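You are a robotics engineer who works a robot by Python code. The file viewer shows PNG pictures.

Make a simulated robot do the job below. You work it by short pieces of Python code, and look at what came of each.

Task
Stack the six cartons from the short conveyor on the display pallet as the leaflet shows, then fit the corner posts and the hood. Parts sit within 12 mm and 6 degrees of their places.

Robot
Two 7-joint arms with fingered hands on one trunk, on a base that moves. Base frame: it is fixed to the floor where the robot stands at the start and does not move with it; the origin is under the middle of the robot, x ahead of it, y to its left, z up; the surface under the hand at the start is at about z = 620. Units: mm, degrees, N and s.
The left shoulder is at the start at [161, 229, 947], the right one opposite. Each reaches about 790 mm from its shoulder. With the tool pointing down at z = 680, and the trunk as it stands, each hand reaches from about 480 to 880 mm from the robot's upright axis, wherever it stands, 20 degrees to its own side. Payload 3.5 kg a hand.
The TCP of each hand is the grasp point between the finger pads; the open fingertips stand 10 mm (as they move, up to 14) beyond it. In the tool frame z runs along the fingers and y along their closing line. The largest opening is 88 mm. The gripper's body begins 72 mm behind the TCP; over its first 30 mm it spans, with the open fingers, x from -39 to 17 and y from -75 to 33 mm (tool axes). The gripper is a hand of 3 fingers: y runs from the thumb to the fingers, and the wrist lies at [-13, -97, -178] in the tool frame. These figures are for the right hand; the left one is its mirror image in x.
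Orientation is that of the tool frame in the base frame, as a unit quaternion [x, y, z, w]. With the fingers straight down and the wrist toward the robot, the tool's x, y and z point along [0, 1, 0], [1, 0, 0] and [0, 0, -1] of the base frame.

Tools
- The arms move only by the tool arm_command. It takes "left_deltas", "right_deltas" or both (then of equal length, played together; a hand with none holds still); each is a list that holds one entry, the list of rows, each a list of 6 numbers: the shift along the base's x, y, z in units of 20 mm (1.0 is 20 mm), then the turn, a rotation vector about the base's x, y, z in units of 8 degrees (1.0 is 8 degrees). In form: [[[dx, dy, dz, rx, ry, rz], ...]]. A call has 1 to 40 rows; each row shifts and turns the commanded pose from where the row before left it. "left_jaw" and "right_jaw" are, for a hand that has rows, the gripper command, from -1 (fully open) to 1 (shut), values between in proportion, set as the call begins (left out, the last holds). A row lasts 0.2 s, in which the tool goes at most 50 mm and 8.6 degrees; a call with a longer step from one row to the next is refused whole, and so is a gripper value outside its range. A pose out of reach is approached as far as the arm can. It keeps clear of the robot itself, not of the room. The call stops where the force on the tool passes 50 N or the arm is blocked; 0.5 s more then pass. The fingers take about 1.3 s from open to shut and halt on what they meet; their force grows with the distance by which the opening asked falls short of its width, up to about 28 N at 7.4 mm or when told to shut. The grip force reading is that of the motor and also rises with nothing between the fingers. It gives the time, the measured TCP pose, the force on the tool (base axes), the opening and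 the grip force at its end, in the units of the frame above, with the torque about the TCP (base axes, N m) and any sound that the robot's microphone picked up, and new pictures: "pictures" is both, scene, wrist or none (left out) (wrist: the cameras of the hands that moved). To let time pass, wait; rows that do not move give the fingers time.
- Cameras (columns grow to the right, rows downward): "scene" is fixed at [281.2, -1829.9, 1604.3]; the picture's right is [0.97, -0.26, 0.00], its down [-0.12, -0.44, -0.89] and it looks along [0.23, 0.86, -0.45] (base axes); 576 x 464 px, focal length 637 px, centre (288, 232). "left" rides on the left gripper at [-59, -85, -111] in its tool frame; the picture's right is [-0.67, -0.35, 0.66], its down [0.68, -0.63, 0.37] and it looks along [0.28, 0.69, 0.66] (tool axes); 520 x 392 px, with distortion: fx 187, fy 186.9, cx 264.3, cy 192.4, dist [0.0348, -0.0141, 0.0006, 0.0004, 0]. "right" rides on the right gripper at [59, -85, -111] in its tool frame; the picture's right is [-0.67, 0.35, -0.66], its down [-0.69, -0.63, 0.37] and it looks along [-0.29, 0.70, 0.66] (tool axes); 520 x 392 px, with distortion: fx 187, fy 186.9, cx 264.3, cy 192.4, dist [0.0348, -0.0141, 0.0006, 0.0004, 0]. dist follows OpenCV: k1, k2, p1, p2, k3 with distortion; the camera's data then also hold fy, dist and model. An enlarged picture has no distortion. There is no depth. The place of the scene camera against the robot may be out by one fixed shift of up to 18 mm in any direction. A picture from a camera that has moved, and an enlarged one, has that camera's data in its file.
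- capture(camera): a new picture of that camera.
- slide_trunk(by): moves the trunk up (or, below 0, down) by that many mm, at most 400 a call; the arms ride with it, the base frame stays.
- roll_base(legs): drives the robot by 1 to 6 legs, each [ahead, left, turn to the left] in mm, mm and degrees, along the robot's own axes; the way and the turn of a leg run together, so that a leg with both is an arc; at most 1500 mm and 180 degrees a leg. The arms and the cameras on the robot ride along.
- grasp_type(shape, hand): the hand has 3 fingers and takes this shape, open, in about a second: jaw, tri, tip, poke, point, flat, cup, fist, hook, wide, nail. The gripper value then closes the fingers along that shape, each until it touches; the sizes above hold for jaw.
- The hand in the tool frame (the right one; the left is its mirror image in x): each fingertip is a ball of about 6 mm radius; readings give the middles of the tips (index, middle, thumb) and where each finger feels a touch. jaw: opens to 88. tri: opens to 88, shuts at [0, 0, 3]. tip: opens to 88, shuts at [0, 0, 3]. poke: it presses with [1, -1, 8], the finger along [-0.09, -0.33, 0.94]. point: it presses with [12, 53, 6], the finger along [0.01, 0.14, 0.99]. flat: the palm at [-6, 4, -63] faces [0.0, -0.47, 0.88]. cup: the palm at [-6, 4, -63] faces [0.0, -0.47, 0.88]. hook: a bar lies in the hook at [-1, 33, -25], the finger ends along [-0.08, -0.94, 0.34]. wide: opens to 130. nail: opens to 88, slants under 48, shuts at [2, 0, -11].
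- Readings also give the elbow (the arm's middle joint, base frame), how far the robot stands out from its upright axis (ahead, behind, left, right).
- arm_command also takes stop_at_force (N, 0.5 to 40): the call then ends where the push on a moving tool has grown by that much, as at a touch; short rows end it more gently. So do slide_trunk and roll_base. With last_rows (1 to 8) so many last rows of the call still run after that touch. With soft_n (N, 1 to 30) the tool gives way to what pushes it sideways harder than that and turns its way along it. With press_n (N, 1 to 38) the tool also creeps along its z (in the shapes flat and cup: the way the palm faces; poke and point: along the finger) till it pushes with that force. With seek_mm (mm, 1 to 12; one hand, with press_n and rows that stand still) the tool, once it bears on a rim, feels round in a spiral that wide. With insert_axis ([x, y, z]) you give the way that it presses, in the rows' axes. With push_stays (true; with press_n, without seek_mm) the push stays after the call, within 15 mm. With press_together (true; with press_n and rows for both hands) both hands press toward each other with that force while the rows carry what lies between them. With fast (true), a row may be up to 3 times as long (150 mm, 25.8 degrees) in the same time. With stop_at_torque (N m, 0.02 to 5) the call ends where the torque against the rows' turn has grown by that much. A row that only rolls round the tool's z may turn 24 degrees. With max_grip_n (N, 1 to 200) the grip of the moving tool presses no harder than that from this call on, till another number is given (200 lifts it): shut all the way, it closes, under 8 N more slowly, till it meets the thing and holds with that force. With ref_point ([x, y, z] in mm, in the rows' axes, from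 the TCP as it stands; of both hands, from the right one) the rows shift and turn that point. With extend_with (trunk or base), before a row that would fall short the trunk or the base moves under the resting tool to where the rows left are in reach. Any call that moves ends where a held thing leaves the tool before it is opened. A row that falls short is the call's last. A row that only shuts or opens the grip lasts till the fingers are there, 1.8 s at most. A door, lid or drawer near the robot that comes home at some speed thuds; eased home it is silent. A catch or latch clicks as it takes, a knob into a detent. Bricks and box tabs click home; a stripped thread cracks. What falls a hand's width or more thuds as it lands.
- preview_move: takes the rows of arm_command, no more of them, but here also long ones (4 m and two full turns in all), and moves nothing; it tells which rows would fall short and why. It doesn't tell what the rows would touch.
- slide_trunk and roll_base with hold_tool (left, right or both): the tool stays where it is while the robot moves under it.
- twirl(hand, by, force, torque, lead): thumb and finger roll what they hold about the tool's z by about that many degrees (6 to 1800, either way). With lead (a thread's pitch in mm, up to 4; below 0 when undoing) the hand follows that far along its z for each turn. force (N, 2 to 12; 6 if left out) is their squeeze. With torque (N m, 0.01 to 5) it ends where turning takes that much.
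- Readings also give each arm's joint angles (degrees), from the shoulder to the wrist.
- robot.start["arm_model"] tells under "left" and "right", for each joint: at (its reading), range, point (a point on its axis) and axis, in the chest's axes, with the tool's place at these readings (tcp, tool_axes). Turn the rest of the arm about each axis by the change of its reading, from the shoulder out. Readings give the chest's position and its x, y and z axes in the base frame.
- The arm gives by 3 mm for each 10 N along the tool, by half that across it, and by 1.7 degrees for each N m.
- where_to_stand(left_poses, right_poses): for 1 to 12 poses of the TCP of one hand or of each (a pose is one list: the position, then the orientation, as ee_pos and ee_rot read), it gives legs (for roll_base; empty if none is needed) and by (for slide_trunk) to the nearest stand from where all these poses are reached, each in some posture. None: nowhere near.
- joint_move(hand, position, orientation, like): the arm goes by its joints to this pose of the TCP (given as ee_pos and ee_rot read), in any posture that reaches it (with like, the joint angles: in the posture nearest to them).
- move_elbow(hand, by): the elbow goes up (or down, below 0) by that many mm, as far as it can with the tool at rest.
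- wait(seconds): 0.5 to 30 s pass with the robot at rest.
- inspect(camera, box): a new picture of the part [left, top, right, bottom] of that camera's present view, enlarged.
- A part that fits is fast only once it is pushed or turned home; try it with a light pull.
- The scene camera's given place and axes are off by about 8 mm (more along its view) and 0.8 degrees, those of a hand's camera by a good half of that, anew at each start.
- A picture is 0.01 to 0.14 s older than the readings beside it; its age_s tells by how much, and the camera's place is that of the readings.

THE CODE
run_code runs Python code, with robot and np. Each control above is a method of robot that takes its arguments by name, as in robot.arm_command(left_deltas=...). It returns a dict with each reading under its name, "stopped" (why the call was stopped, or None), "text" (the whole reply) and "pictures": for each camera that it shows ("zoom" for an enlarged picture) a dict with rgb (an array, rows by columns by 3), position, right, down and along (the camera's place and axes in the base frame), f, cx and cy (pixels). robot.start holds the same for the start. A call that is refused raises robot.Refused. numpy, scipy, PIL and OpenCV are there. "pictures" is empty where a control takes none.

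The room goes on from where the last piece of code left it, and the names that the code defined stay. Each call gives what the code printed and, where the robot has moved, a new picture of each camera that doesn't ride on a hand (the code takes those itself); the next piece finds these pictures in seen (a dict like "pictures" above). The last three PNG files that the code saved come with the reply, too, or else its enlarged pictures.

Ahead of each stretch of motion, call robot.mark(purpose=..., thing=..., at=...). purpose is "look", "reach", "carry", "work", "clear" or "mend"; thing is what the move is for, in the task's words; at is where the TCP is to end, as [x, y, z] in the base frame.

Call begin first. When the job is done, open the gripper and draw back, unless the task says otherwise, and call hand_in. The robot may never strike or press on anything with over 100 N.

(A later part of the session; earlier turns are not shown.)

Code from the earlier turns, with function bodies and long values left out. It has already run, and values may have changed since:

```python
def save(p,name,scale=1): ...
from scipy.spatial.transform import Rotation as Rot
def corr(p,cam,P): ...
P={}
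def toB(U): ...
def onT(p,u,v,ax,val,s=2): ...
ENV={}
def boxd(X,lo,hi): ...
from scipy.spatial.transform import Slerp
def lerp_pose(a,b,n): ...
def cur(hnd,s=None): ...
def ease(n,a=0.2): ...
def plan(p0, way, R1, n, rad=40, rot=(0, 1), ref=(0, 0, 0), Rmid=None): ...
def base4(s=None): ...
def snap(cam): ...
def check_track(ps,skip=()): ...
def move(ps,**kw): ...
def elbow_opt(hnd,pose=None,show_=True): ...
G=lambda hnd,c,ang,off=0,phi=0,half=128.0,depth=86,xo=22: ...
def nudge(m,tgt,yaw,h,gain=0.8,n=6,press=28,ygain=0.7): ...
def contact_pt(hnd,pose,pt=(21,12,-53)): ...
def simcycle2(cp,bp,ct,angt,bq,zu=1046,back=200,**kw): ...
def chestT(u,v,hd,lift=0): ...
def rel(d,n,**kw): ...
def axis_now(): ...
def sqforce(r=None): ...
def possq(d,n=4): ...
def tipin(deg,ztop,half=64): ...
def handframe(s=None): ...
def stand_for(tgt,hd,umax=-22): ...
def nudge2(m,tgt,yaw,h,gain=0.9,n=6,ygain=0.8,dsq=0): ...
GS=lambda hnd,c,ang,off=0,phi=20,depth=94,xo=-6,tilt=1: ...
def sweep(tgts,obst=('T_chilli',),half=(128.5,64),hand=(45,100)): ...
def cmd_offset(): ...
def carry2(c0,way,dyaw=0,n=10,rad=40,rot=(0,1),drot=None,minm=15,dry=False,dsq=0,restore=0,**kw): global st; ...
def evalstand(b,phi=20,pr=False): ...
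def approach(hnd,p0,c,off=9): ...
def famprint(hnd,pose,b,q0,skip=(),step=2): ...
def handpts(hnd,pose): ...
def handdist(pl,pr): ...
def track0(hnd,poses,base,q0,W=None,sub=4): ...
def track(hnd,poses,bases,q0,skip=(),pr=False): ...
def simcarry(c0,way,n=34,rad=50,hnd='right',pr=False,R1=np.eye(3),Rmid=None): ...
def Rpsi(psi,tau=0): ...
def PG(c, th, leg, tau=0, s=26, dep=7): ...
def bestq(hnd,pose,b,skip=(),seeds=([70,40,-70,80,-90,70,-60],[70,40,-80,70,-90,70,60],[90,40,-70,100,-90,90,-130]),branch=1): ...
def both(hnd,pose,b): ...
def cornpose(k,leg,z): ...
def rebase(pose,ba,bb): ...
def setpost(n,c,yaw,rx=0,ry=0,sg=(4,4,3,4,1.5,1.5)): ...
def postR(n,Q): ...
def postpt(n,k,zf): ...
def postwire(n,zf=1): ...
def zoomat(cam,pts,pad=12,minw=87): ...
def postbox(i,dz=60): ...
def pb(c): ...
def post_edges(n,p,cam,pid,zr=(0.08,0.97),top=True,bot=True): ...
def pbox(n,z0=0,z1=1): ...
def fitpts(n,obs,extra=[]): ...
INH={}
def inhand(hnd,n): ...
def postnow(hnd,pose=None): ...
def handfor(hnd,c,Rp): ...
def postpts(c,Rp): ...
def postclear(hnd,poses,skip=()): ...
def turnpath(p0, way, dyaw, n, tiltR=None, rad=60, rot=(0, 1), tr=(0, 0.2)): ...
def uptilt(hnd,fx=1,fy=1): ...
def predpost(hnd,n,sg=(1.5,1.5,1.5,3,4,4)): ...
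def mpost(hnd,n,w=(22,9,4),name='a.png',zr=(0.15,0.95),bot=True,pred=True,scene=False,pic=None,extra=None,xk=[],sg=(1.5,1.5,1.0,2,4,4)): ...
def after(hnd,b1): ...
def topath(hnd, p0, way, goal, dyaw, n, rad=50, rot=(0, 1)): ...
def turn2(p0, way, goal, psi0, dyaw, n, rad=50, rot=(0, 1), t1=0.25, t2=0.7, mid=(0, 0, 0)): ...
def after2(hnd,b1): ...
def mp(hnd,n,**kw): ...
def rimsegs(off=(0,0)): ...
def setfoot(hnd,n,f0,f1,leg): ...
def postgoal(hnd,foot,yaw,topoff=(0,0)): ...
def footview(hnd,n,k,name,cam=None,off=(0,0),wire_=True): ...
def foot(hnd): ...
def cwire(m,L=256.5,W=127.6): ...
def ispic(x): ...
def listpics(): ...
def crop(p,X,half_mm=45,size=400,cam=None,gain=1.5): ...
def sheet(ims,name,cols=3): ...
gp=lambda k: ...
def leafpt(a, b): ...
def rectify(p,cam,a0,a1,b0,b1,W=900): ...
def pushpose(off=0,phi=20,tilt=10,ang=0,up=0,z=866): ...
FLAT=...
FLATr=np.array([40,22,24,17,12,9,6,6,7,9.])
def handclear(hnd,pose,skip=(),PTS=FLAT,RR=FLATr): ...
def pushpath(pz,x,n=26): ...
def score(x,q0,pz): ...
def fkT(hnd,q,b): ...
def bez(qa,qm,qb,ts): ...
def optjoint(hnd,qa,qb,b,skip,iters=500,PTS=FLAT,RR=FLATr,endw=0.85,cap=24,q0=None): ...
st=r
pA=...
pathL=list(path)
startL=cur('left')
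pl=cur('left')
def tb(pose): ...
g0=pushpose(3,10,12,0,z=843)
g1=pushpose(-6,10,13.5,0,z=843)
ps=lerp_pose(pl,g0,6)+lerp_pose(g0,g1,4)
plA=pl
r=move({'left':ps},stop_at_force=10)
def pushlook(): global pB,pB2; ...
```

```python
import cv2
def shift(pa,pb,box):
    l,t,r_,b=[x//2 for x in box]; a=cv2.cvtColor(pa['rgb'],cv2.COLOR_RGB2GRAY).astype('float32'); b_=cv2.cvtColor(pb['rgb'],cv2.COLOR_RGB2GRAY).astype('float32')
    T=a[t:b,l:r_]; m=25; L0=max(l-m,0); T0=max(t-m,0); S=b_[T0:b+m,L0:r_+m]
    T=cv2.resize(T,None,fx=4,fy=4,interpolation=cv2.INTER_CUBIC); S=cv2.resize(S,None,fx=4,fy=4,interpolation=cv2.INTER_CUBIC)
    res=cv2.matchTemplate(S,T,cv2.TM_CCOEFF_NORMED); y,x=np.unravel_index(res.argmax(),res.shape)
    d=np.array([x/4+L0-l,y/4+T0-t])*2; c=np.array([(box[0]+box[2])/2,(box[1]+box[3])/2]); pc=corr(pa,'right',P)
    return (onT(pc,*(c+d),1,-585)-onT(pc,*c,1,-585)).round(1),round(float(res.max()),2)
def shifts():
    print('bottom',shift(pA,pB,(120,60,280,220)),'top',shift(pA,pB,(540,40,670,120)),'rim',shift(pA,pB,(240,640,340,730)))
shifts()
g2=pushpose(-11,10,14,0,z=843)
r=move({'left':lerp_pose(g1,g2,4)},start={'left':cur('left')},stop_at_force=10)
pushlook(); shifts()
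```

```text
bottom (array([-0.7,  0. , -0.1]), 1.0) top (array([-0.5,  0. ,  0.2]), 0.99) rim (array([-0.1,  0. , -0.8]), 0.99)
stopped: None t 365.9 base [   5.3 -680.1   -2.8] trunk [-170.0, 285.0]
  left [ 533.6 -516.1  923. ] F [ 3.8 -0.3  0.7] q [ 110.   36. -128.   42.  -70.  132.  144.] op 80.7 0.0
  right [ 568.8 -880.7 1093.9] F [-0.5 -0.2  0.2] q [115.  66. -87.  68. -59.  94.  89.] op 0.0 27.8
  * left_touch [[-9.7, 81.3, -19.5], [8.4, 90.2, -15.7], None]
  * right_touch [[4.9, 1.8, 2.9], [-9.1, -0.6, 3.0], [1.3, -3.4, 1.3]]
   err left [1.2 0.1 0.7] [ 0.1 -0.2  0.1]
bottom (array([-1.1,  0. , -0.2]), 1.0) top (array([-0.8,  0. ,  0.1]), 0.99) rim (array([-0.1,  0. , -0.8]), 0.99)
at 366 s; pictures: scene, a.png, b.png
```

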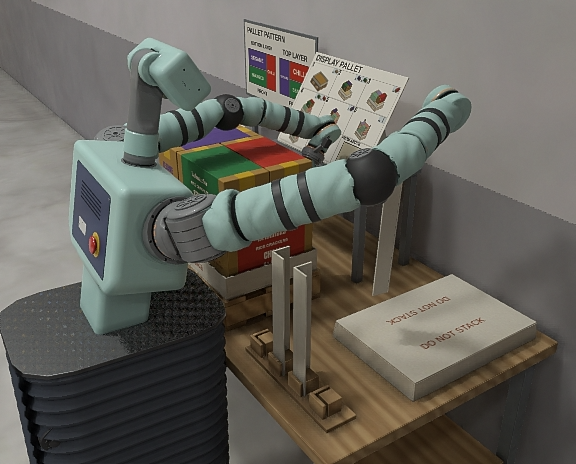

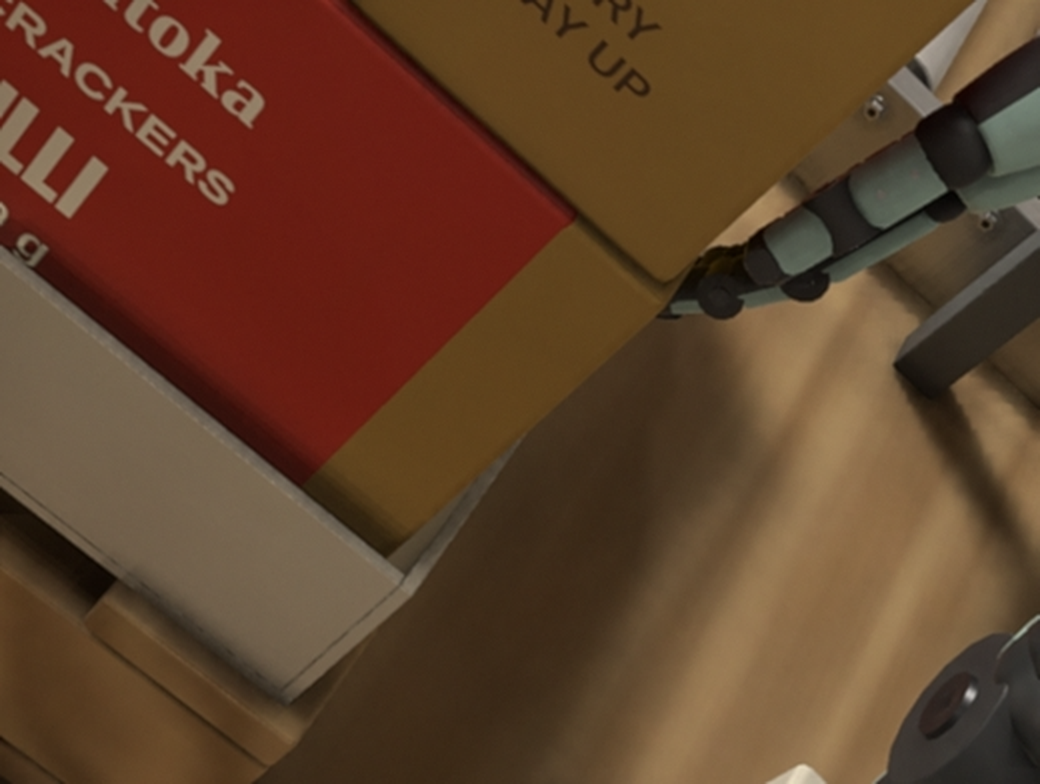

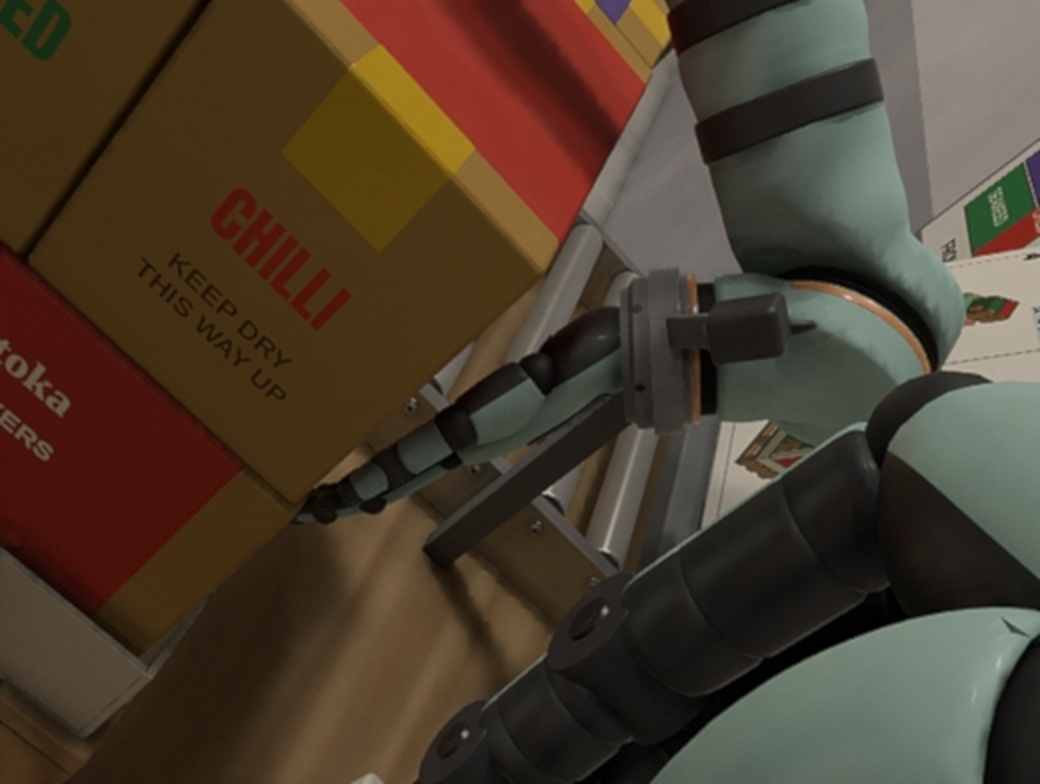

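```python
g3=pushpose(-18,10,15,0,z=843)
ps=lerp_pose(g2,g3,4)
check_track({'left':ps},skip=('B_chilli',)); print(tb(g3))
r=move({'left':ps},stop_at_force=10)
print(r['left_fingertips'])
pushlook(); shifts()
```

```text
track left [ 112.   38. -127.   46.  -70.  130.  146.] {'err': np.float64(0.0), 'margin': 20, 'self': 121, 'env': (19, 'T_chilli', 5)}
[31. 34. 18. 11.  1.  0. 25. 38. -7.  9.]
stopped: None t 367.1 base [   5.4 -680.1   -2.8] trunk [-170.0, 285.0]
  left [ 529.3 -518.1  923.6] F [ 7.3 -1.3 -0.7] q [ 111.   37. -126.   45.  -69.  129.  147.] op 0.1 0.1
  right [ 569.2 -881.3 1096.2] F [-0.3  0.1 -1.2] q [115.  66. -87.  68. -59.  94.  89.] op 0.0 28.1
  * left_touch [[-9.9, 80.4, -16.0], [9.6, 88.9, -14.2], None]
  * right_touch [[5.2, 0.8, 3.1], [-8.7, -0.2, 3.5], [0.6, -3.1, 1.1]]
   err left [ 2.5 -2.1  0.7] [-0.2 -0.9  0.1]
[[-9.8, 81.0, -20.0], [9.7, 90.0, -18.3], [-34.2, 47.6, -41.0]]
bottom (array([-9.7,  0. , -3. ]), 0.97) top (array([-7. ,  0. , -2.7]), 0.98) rim (array([ 1.7,  0. , -4.2]), 0.99)
at 368 s; pictures: scene, a.png, b.png
```

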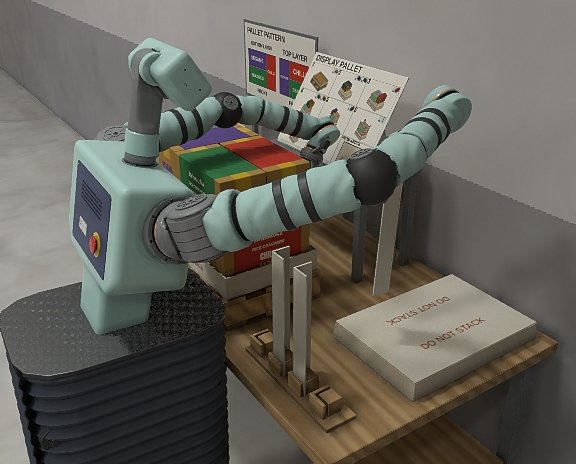

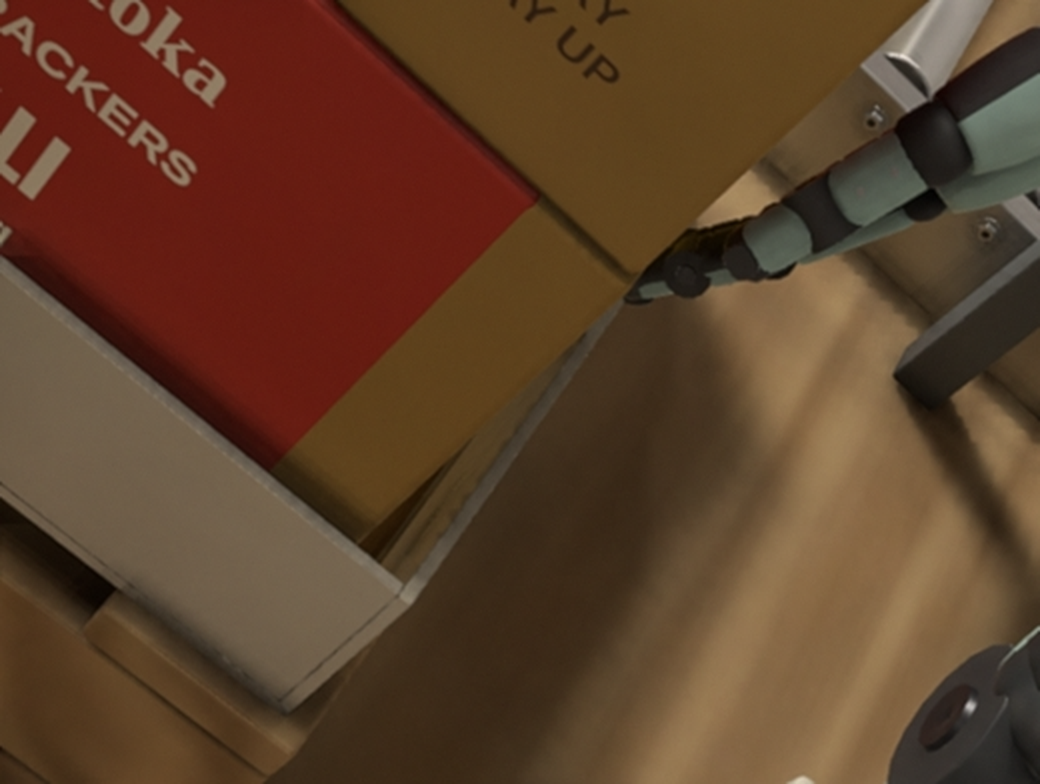

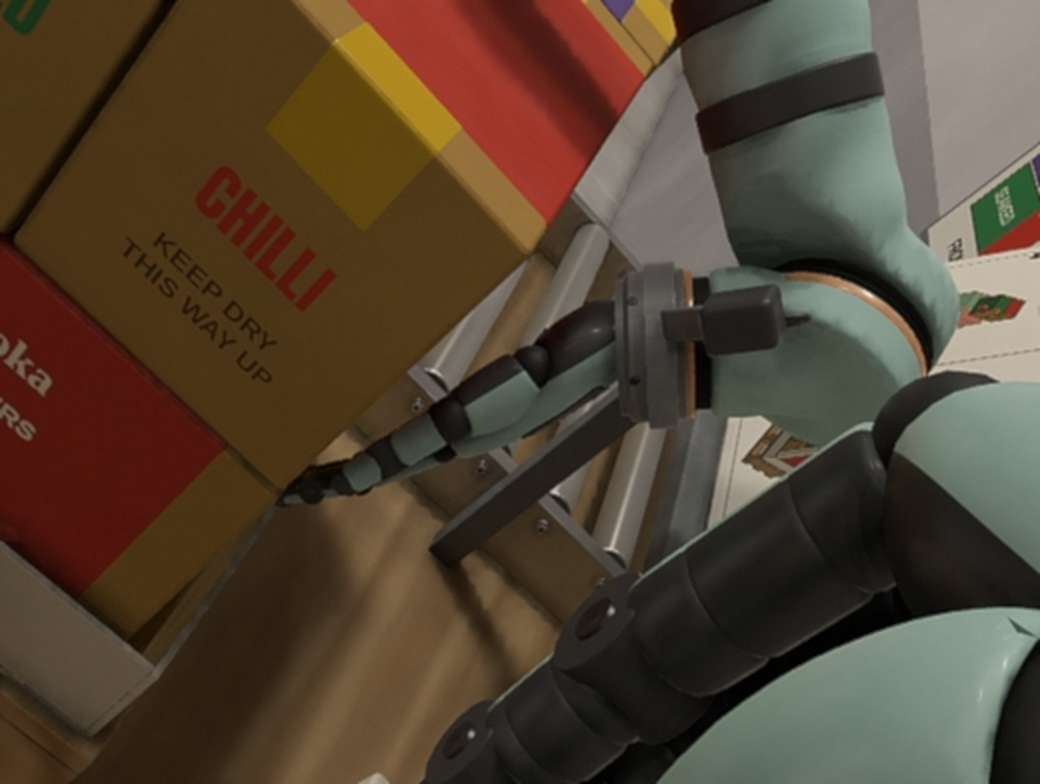

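```python
pl=cur('left')
robot.mark(purpose='clear',thing='bottom chilli carton',at=toB(plA[0]).tolist())
ps=lerp_pose(pl,g0,3)+lerp_pose(g0,plA,3)
r=move({'left':ps})
pB=zoomat('right',[np.array([590,-590,760.]),np.array([540,-590,760.]),np.array([590,-590,910.]),np.array([540,-590,910.])],pad=6); save(pB,'a.png',2)
pB2=zoomat('right',[np.array([290,-590,760.]),np.array([340,-590,760.]),np.array([290,-590,910.]),np.array([340,-590,910.])],pad=6); save(pB2,'b.png',2)
p=zoomat('right',[np.array([290,-590,760.]),np.array([590,-590,760.]),np.array([290,-590,1030.]),np.array([590,-590,1030.]),np.array([590,-190,1030.]),np.array([290,-190,1030.])],pad=6); save(p,'c.png',2)
shifts()
```

```text
stopped: None t 370.4 base [   5.3 -680.1   -2.8] trunk [-170.0, 285.0]
  left [ 551.8 -498.1  951.7] F [ 0.6  0.4 -0.1] q [ 113.   39. -126.   41.  -71.  129.  138.] op 0.1 0.0
  right [ 567.7 -879.7 1094.8] F [-0.  -0.3 -0.8] q [115.  66. -87.  68. -59.  94.  89.] op 0.0 28.1
  * right_touch [[5.8, 0.8, 3.3], [-9.1, 0.9, 3.2], [0.2, -3.8, 2.2]]
   err left [-5.4  2.7  0.5] [ 0.6  1.5 -0.4]
bottom (array([-11.9,   0. ,  -0.7]), 0.98) top (array([-9.7,  0. , -1. ]), 0.98) rim (array([ 0. ,  0. , -1.1]), 0.99)
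at 370 s; pictures: scene, a.png, b.png, c.png
```

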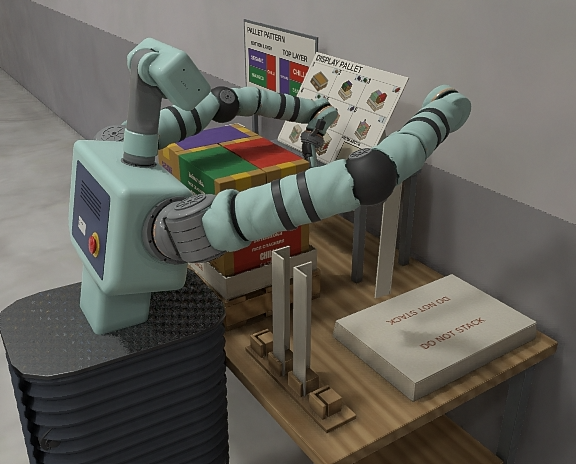

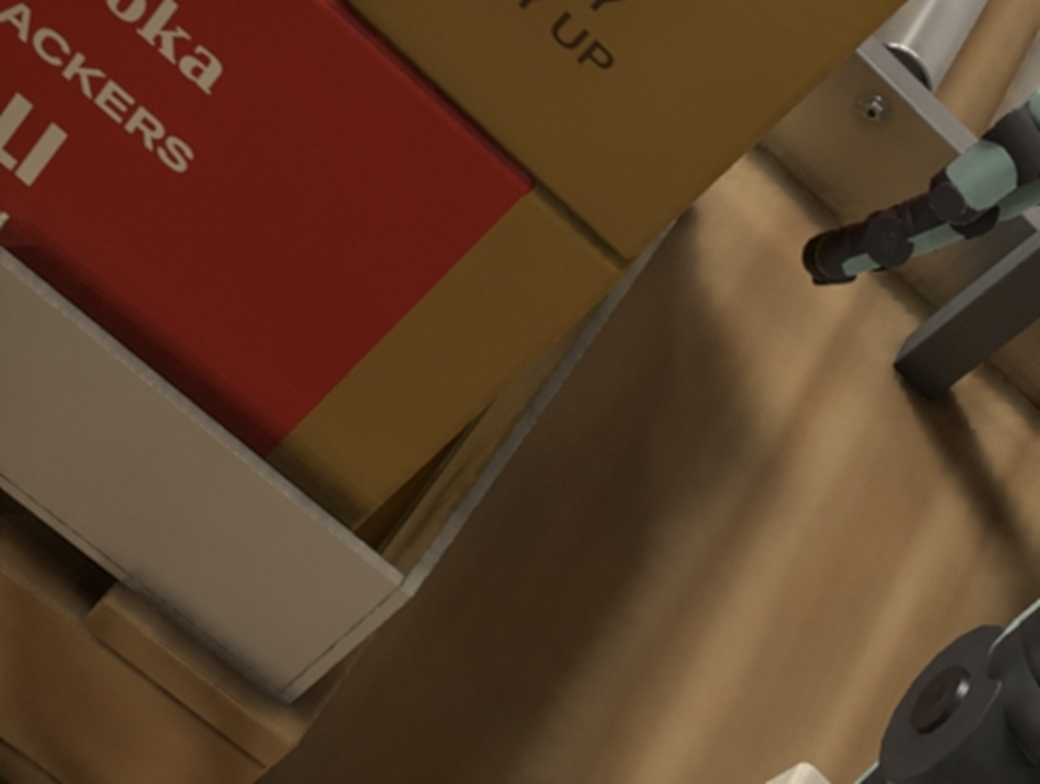

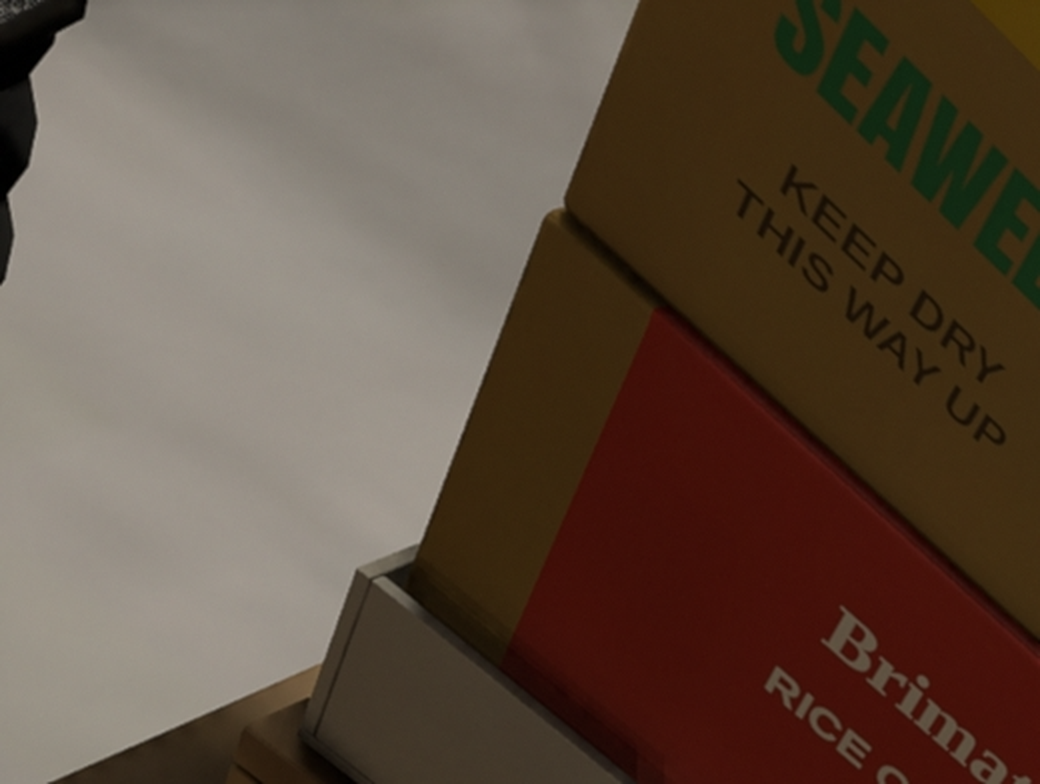

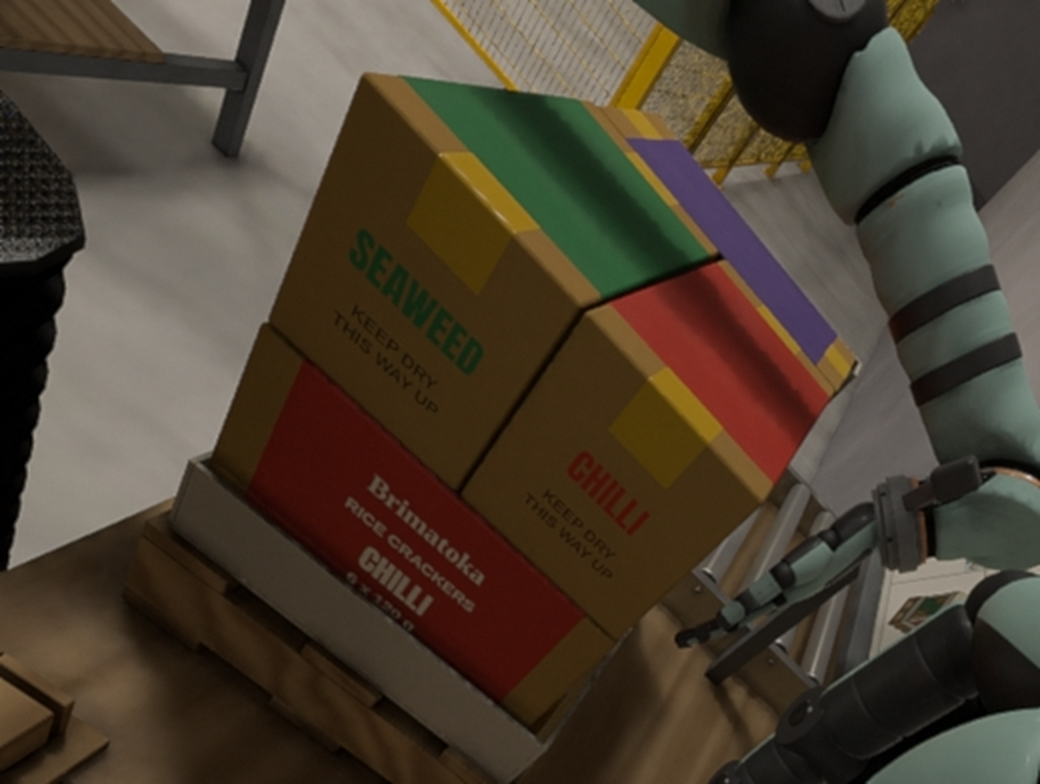

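```python
pc=corr(pB,'right',P)
c0=onT(pc,402,572,2,775); print('rim inner corner',c0)
for uv in [(355,528),(622,272),(630,258),(900,3)]:
    print(uv,onT(pc,*uv,1,c0[1]+4.5))
pc=corr(pB2,'right',P)
c1=onT(pc,376,577,2,775); print('front rim inner corner',c1)
for uv in [(408,589),(545,215),(565,200),(637,5)]:
    print(uv,onT(pc,*uv,1,c1[1]+4.5),onT(pc,*uv,1,c1[1]+8))
p=zoomat('right',[np.array([295,-590,765.]),np.array([320,-590,765.]),np.array([295,-590,800.]),np.array([320,-590,800.])],pad=2,minw=40); save(p,'a.png',2)
p=zoomat('scene',[np.array([295,-590,745.]),np.array([340,-590,765.]),np.array([295,-590,900.]),np.array([300,-450,800.])],pad=2,minw=60); save(p,'b.png',2)
p=snap('left'); save(p,'c.png',2)
```

```text
rim inner corner [ 575.1 -590.4  775. ]
(355, 528) [ 560.3 -585.9  771.6]
(622, 272) [ 559.  -585.9  886.5]
(630, 258) [ 558.  -585.9  890.8]
(900, 3) [ 557.6 -585.9  980.3]
front rim inner corner [ 301.8 -592.7  775. ]
(408, 589) [ 306.5 -588.2  773.9] [ 304.7 -584.7  770. ]
(545, 215) [ 305.2 -588.2  888.3] [ 303.3 -584.7  885.5]
(565, 200) [ 307.6 -588.2  894.7] [ 305.7 -584.7  892. ]
(637, 5) [ 307.  -588.2  941.8] [ 305.1 -584.7  939.4]
at 370 s; pictures: a.png, b.png, c.png
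```

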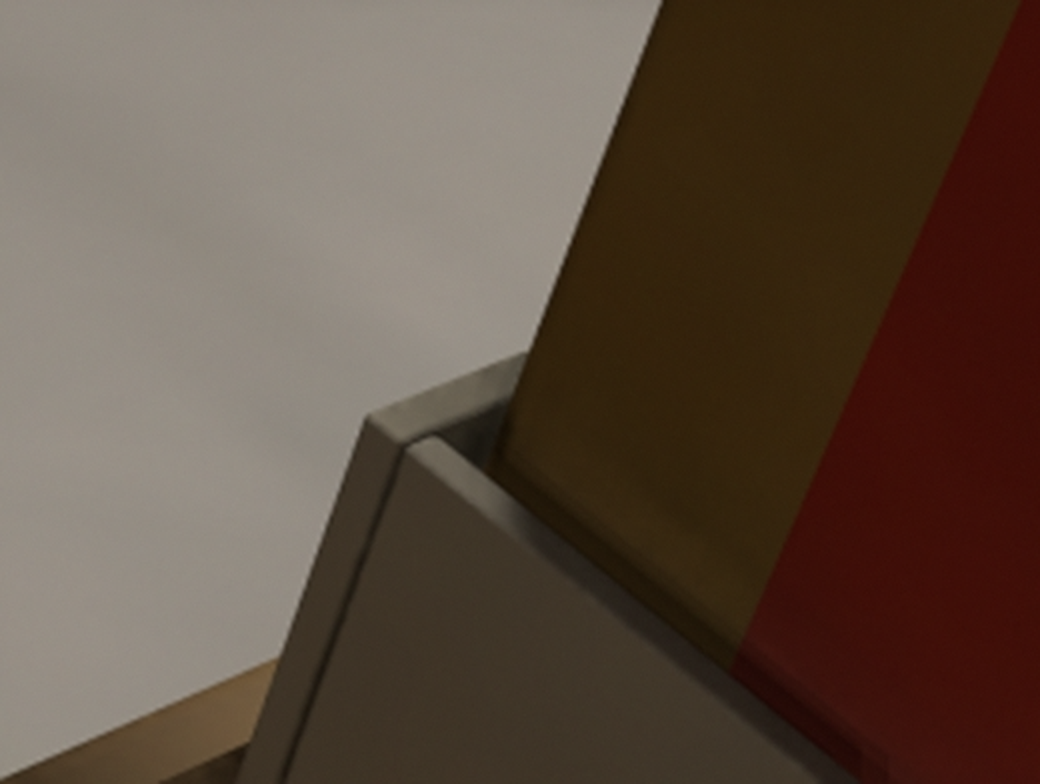

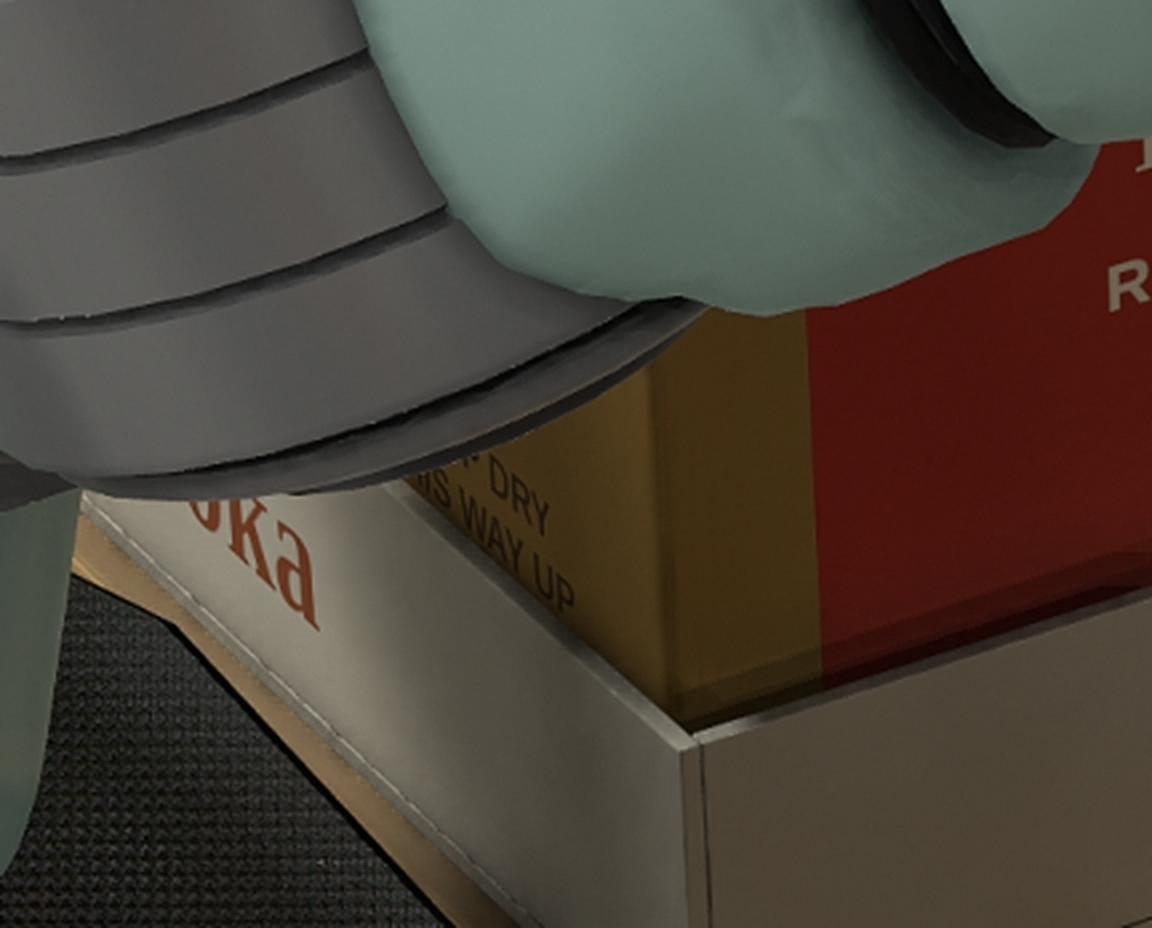

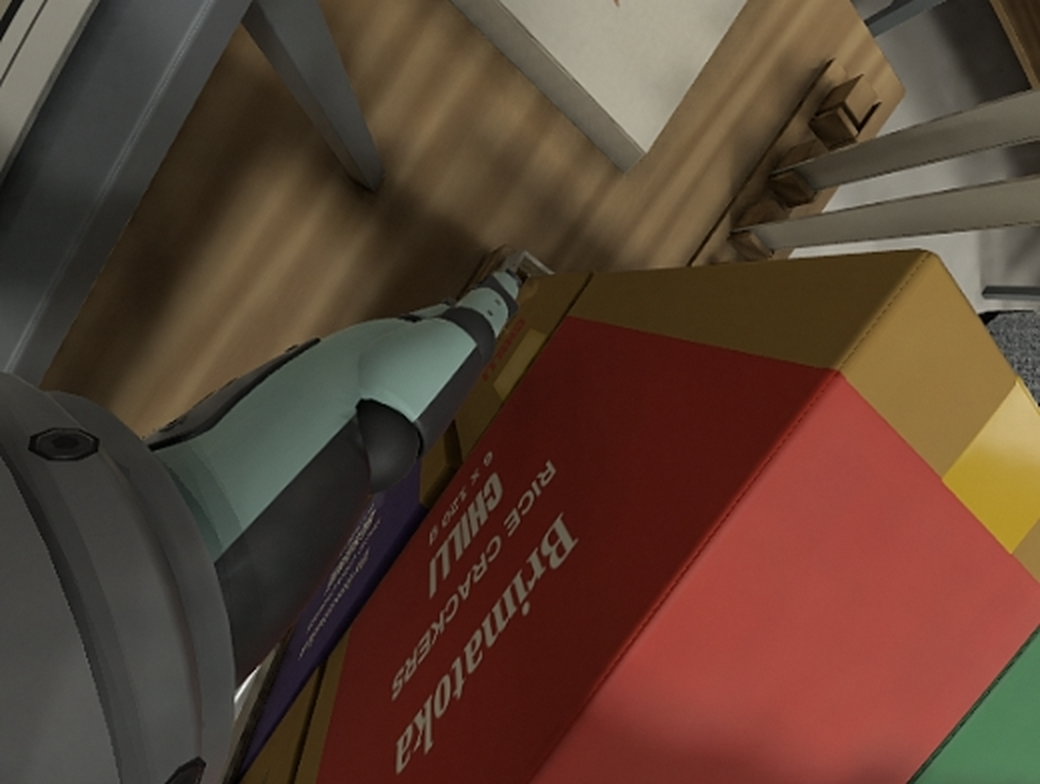

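```python
print([k for k in P if k.endswith('_yaw')])
print(postnow('right')[0],foot('right'))
INH_old=INH['right']
p=mp('right','r3',scene=True)
save(p,'b.png',2)
```

```text
['h_yaw', 'p0_yaw', 'p1_yaw', 'p2_yaw', 'p3_yaw', 'L_yaw', 'R_yaw']
[ 595.4 -883.2 1099.2] [ 586.3 -879.2  788.3]
edges 5 of 6 median |res| 0.23 outliers []
r3_u=595.5±0.5 r3_v=-883.0±0.5 r3_w=1099.1±0.6 r3_yaw=176.6±0.7 r3_rx=-1.0±0.3 r3_ry=2.7±0.2 | bottom [ 581.1 -888.4  788.5]
right post in hand [-27.8  -1.1  -5.4] axis [-0.   0.2 -1. ]
   lean in hand [-8.7 -0.8  0. ]
at 370 s; pictures: a.png, c.png, b.png
```

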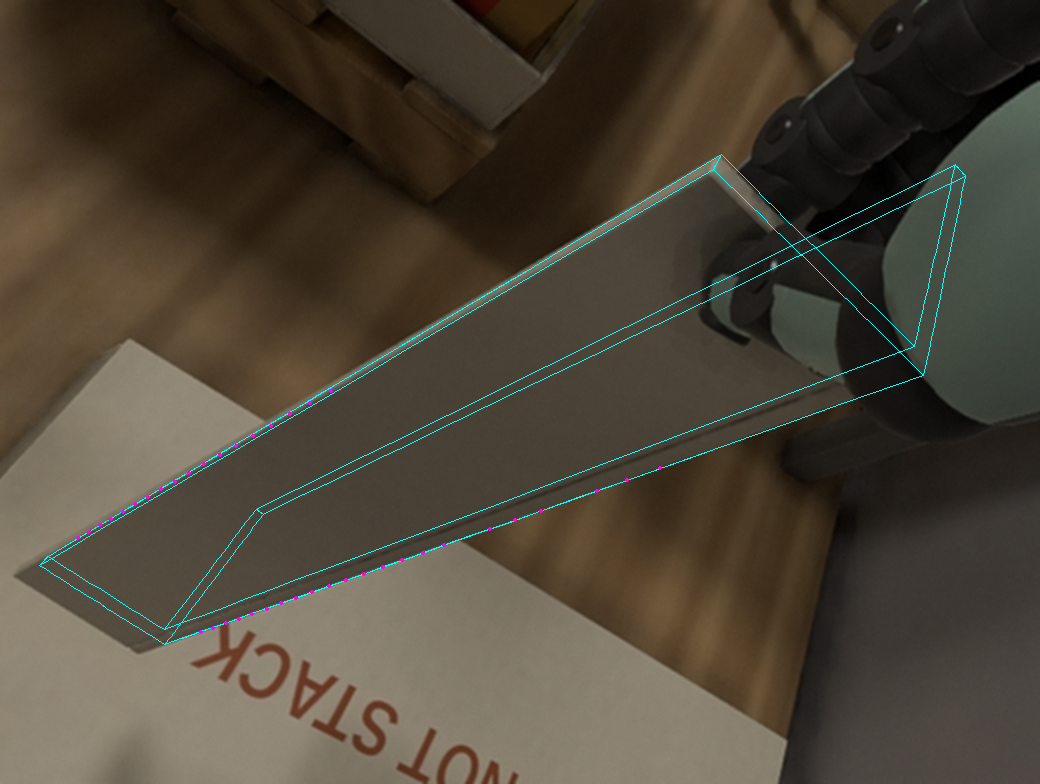

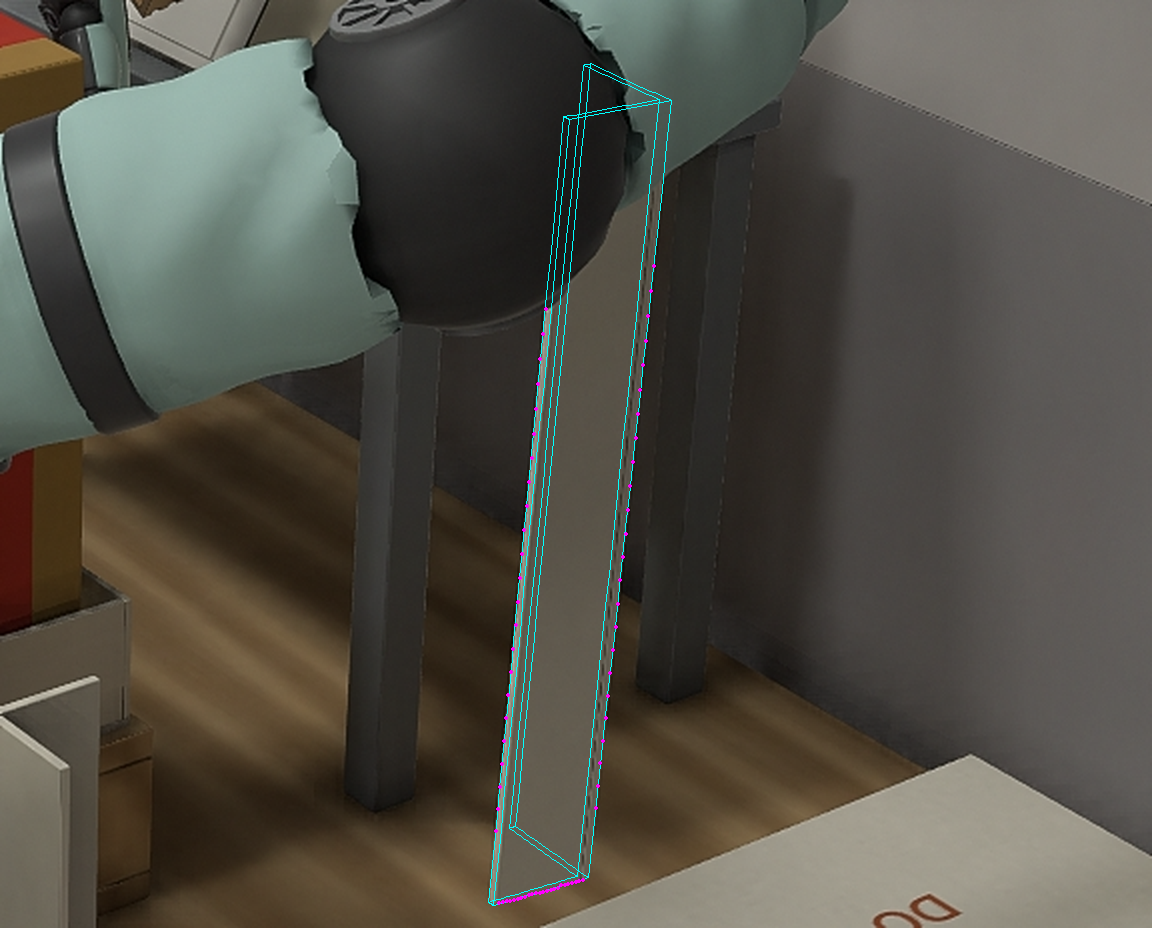

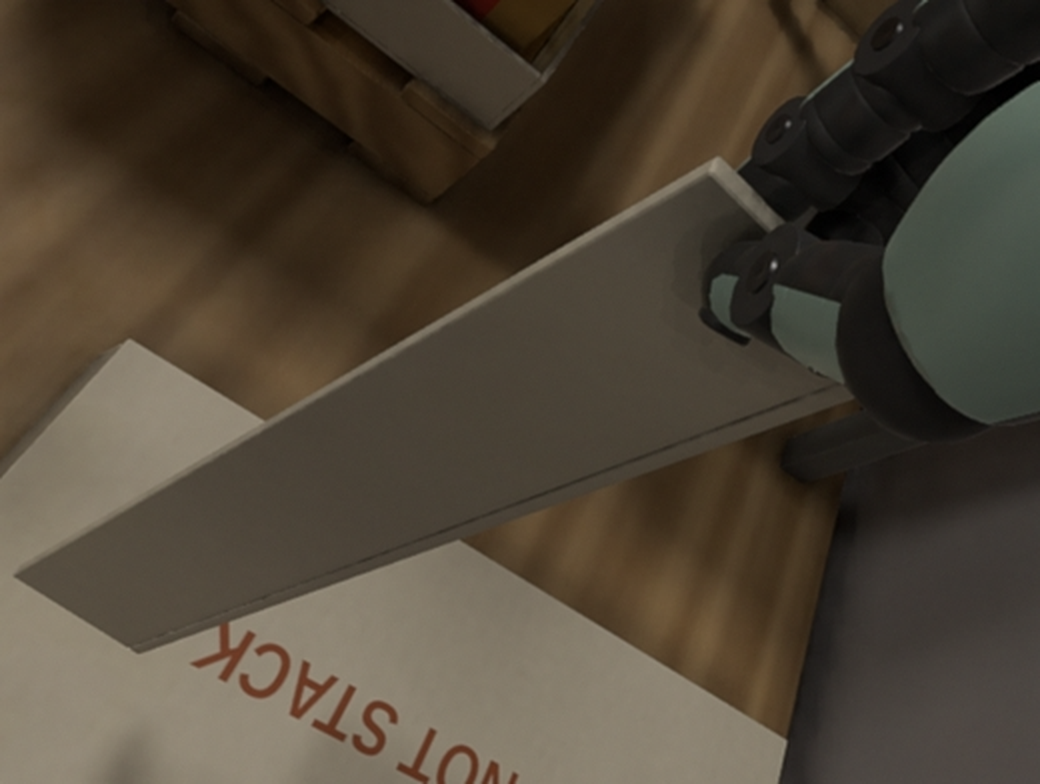

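```python
pc=corr(p,'right',P)
f0=onT(pc,139,653,2,788.7); f1=onT(pc,14,576,2,790.5); print(f0,f1,np.linalg.norm(f1-f0))
setfoot('right','R',f0,f1,'B')
ENV['B_chilli']=(ENV['B_chilli'][0]-[10,0,0],ENV['B_chilli'][1]-[12,0,0]) if ENV['B_chilli'][1][0]>572 else ENV['B_chilli']
print(ENV['B_chilli'],ENV['T_chilli'],ENV['T_seaweed'])
gR=postgoal('right',(577,-596,790),180)
print(gR[0],np.degrees(Rot.from_matrix(Rpsi(90).T@gR[1]).as_rotvec()))
pr_=cur('right')
psR=plan(pr_,[pr_[0]+[5,150,0],gR[0]],gR[1],18)
check_track({'right':psR})
print(postclear('right',psR))
famprint('right',gR,base4(),st['right_joint angles'])
```

```text
[ 575.9 -893.2  788.7] [ 532.4 -890.6  790.5] 43.62194345985271
right top [ 595.4 -883.2 1099.2] foot [ 576.  -893.1  789. ] yaw 176.7 lean in hand [-9.5 -1.7  0. ]
(array([ 304.3, -585.5,  747. ]), array([ 562.3, -455.5,  887. ])) (array([ 441. , -584.7,  887. ]), array([ 571.5, -324.7, 1027.3])) (array([ 307.1, -582.9,  887.4]), array([ 442.8, -322.1, 1027.4]))
[ 549.4 -593.9 1095. ] [-9.6 -1.6 -0.5]
 track right [123.  34. -83.  65. -57.  68. 118.] {'err': np.float64(0.0), 'margin': 47, 'self': 92, 'env': (171, 'post2', 0)}
[(118, 'hood'), (118, 'hood'), (118, 'hood'), (118, 'hood'), (118, 'hood'), (120, 'hood'), (120, 'hood'), (119, 'pallet'), (99, 'pallet'), (80, 'pallet'), (61, 'pallet'), (43, 'pallet'), (25, 'pallet'), (13, 'pallet'), (9, 'T_chilli'), (7, 'T_chilli'), (6, 'T_chilli'), (5, 'T_chilli')]
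   [ 151.   21. -144.   64.   19.   67.   78.] m3 self54 (216, 'T_chilli', 7) [ 308. -849. 1309.]
   [ 148.   25. -135.   64.    9.   64.   84.] m12 self60 (213, 'post2', 0) [ 318. -869. 1303.]
   [ 145.   28. -127.   65.   -1.   61.   91.] m20 self67 (208, 'post2', 0) [ 328. -886. 1294.]
   [ 141.   30. -118.   65.  -12.   60.   97.] m29 self72 (202, 'post2', 0) [ 338. -901. 1283.]
   [ 137.   32. -110.   65.  -23.   61.  104.] m33 self78 (195, 'post2', 0) [ 347. -913. 1269.]
   [ 132.   34. -101.   65.  -35.   62.  109.] m38 self83 (188, 'post2', 0) [ 357. -923. 1253.]
   [128.  34. -92.  65. -46.  64. 114.] m42 self88 (180, 'post2', 0) [ 365. -931. 1236.]
   [123.  34. -83.  65. -57.  68. 118.] m47 self92 (171, 'post2', 0) [ 374. -936. 1217.]
   [118.  33. -74.  65. -68.  72. 121.] m51 self96 (161, 'post2', 1) [ 381. -937. 1196.]
   [114.  31. -65.  65. -79.  77. 123.] m49 self99 (147, 'post2', 1) [ 387. -936. 1175.]
   [110.  29. -56.  65. -90.  83. 123.] m49 self102 (133, 'post2', 1) [ 392. -931. 1154.]
   [ 106.   26.  -47.   64. -101.   89.  123.] m49 self103 (120, 'post2', 1) [ 396. -923. 1134.]
   [ 103.   22.  -39.   64. -111.   96.  121.] m45 self103 (109, 'post2', 1) [ 398. -912. 1115.]
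   [ 100.   18.  -31.   64. -122.  102.  118.] m41 self102 (97, 'post2', 2) [ 398. -899. 1098.]
   [  98.   14.  -23.   64. -133.  109.  115.] m31 self99 (85, 'post2', 2) [ 396. -884. 1084.]
   [  97.   10.  -16.   64. -144.  116.  110.] m20 self96 (76, 'post2', 2) [ 393. -868. 1072.]
   [  96.    5.   -9.   64. -155.  122.  105.] m9 self92 (69, 'post1', 3) [ 389. -851. 1064.]
at 370 s; pictures: none, as the robot has not moved
```

```python
pl=cur('left')
def resample(poses,ts):
    X=np.array([p_[0] for p_ in poses]); Rs=Rot.from_matrix([p_[1] for p_ in poses])
    d=np.r_[0,np.cumsum(np.linalg.norm(np.diff(X,axis=0),axis=1)+150*(Rs[1:]*Rs[:-1].inv()).magnitude()+1e-6)]; d/=d[-1]
    s=Slerp(d,Rs); return [(np.array([np.interp(t,d,X[:,i]) for i in range(3)]),s(min(t,1)).as_matrix()) for t in ts]
park=(np.array([520,-365,1100.]),startL[1])
back=[pl]+pathL[::-1][2:14]
back+=plan(back[-1],[back[-1][0]+[-5,25,30],park[0]],park[1],10,rot=(0,0.6))
N=24
psL=resample(back,ease(N))
psR=plan(pr_,[pr_[0]+[5,150,0],gR[0]+[4,-4,0]],gR[1],N)
check_track({'left':psL,'right':psR})
print([handclear('left',p_)[0] for p_ in psL])
print([round(handdist(a,b)) for a,b in zip(psL,psR)])
```

```text
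 track left [123.  93. -98.  81. -61. 102.  71.] {'err': np.float64(0.1), 'margin': 22, 'self': 122, 'env': (43, 'leaf2', 7)}
 track right [123.  34. -83.  64. -57.  68. 117.] {'err': np.float64(0.0), 'margin': 47, 'self': 92, 'env': (171, 'post2', 0)}
[19, 22, 25, 26, 27, 27, 26, 25, 28, 34, 42, 42, 45, 51, 58, 65, 71, 76, 81, 86, 89, 90, 91, 92]
[239, 236, 232, 229, 226, 219, 203, 186, 170, 155, 140, 126, 112, 92, 77, 65, 55, 47, 41, 38, 43, 50, 55, 58]
at 370 s; pictures: none, as the robot has not moved
```

```python
park=(np.array([510,-345,1100.]),startL[1])
back=[pl]+pathL[::-1][2:14]
back+=plan(back[-1],[back[-1][0]+[-5,25,30],park[0]],park[1],10,rot=(0,0.6))
psL=resample(back,ease(21)); psL+= [psL[-1]]*3
check_track({'left':psL})
print([round(handdist(a,b)) for a,b in zip(psL,psR)])
robot.mark(purpose='carry',thing='back-right corner post',at=toB(gR[0]).tolist())
r=move({'left':psL,'right':psR})
predpost('right','R')
pF=footview('right','R','BR','a.png')
pS=footview('right','R','BR','b.png',cam='scene')
save(snap('right'),'c.png',2)
print(foot('right'))
```

```text
track left [124.  95. -99.  81. -63. 105.  68.] {'err': np.float64(0.1), 'margin': 22, 'self': 122, 'env': (44, 'leaf2', 7)}
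[240, 238, 236, 236, 232, 214, 198, 182, 166, 152, 134, 112, 100, 92, 87, 85, 86, 93, 101, 103, 99, 90, 84, 81]
stopped: None t 376.4 base [   5.3 -680.1   -2.8] trunk [-170.0, 285.0]
  left [ 510.1 -345.4 1099.7] F [-0.3 -0.1 -0.3] q [120.  95. -96.  82. -63. 104.  68.] op 0.1 0.1
  right [ 553.4 -598.2 1096.4] F [ 0.1  0.6 -0.3] q [121.  34. -82.  64. -58.  69. 117.] op 0.0 28.2
  * right_touch [[6.2, 2.1, 3.2], [-7.4, -1.3, 1.8], [2.5, -2.4, 2.4]]
   err left [ 0.1 -0.4 -0.3] [ 0.1 -0.   0. ]
   err right [-0.1 -0.3  1.4] [ 0.  -0.2 -0.1]
[ 582.  -600.3  791.5]
at 376 s; pictures: scene, a.png, b.png, c.png
```

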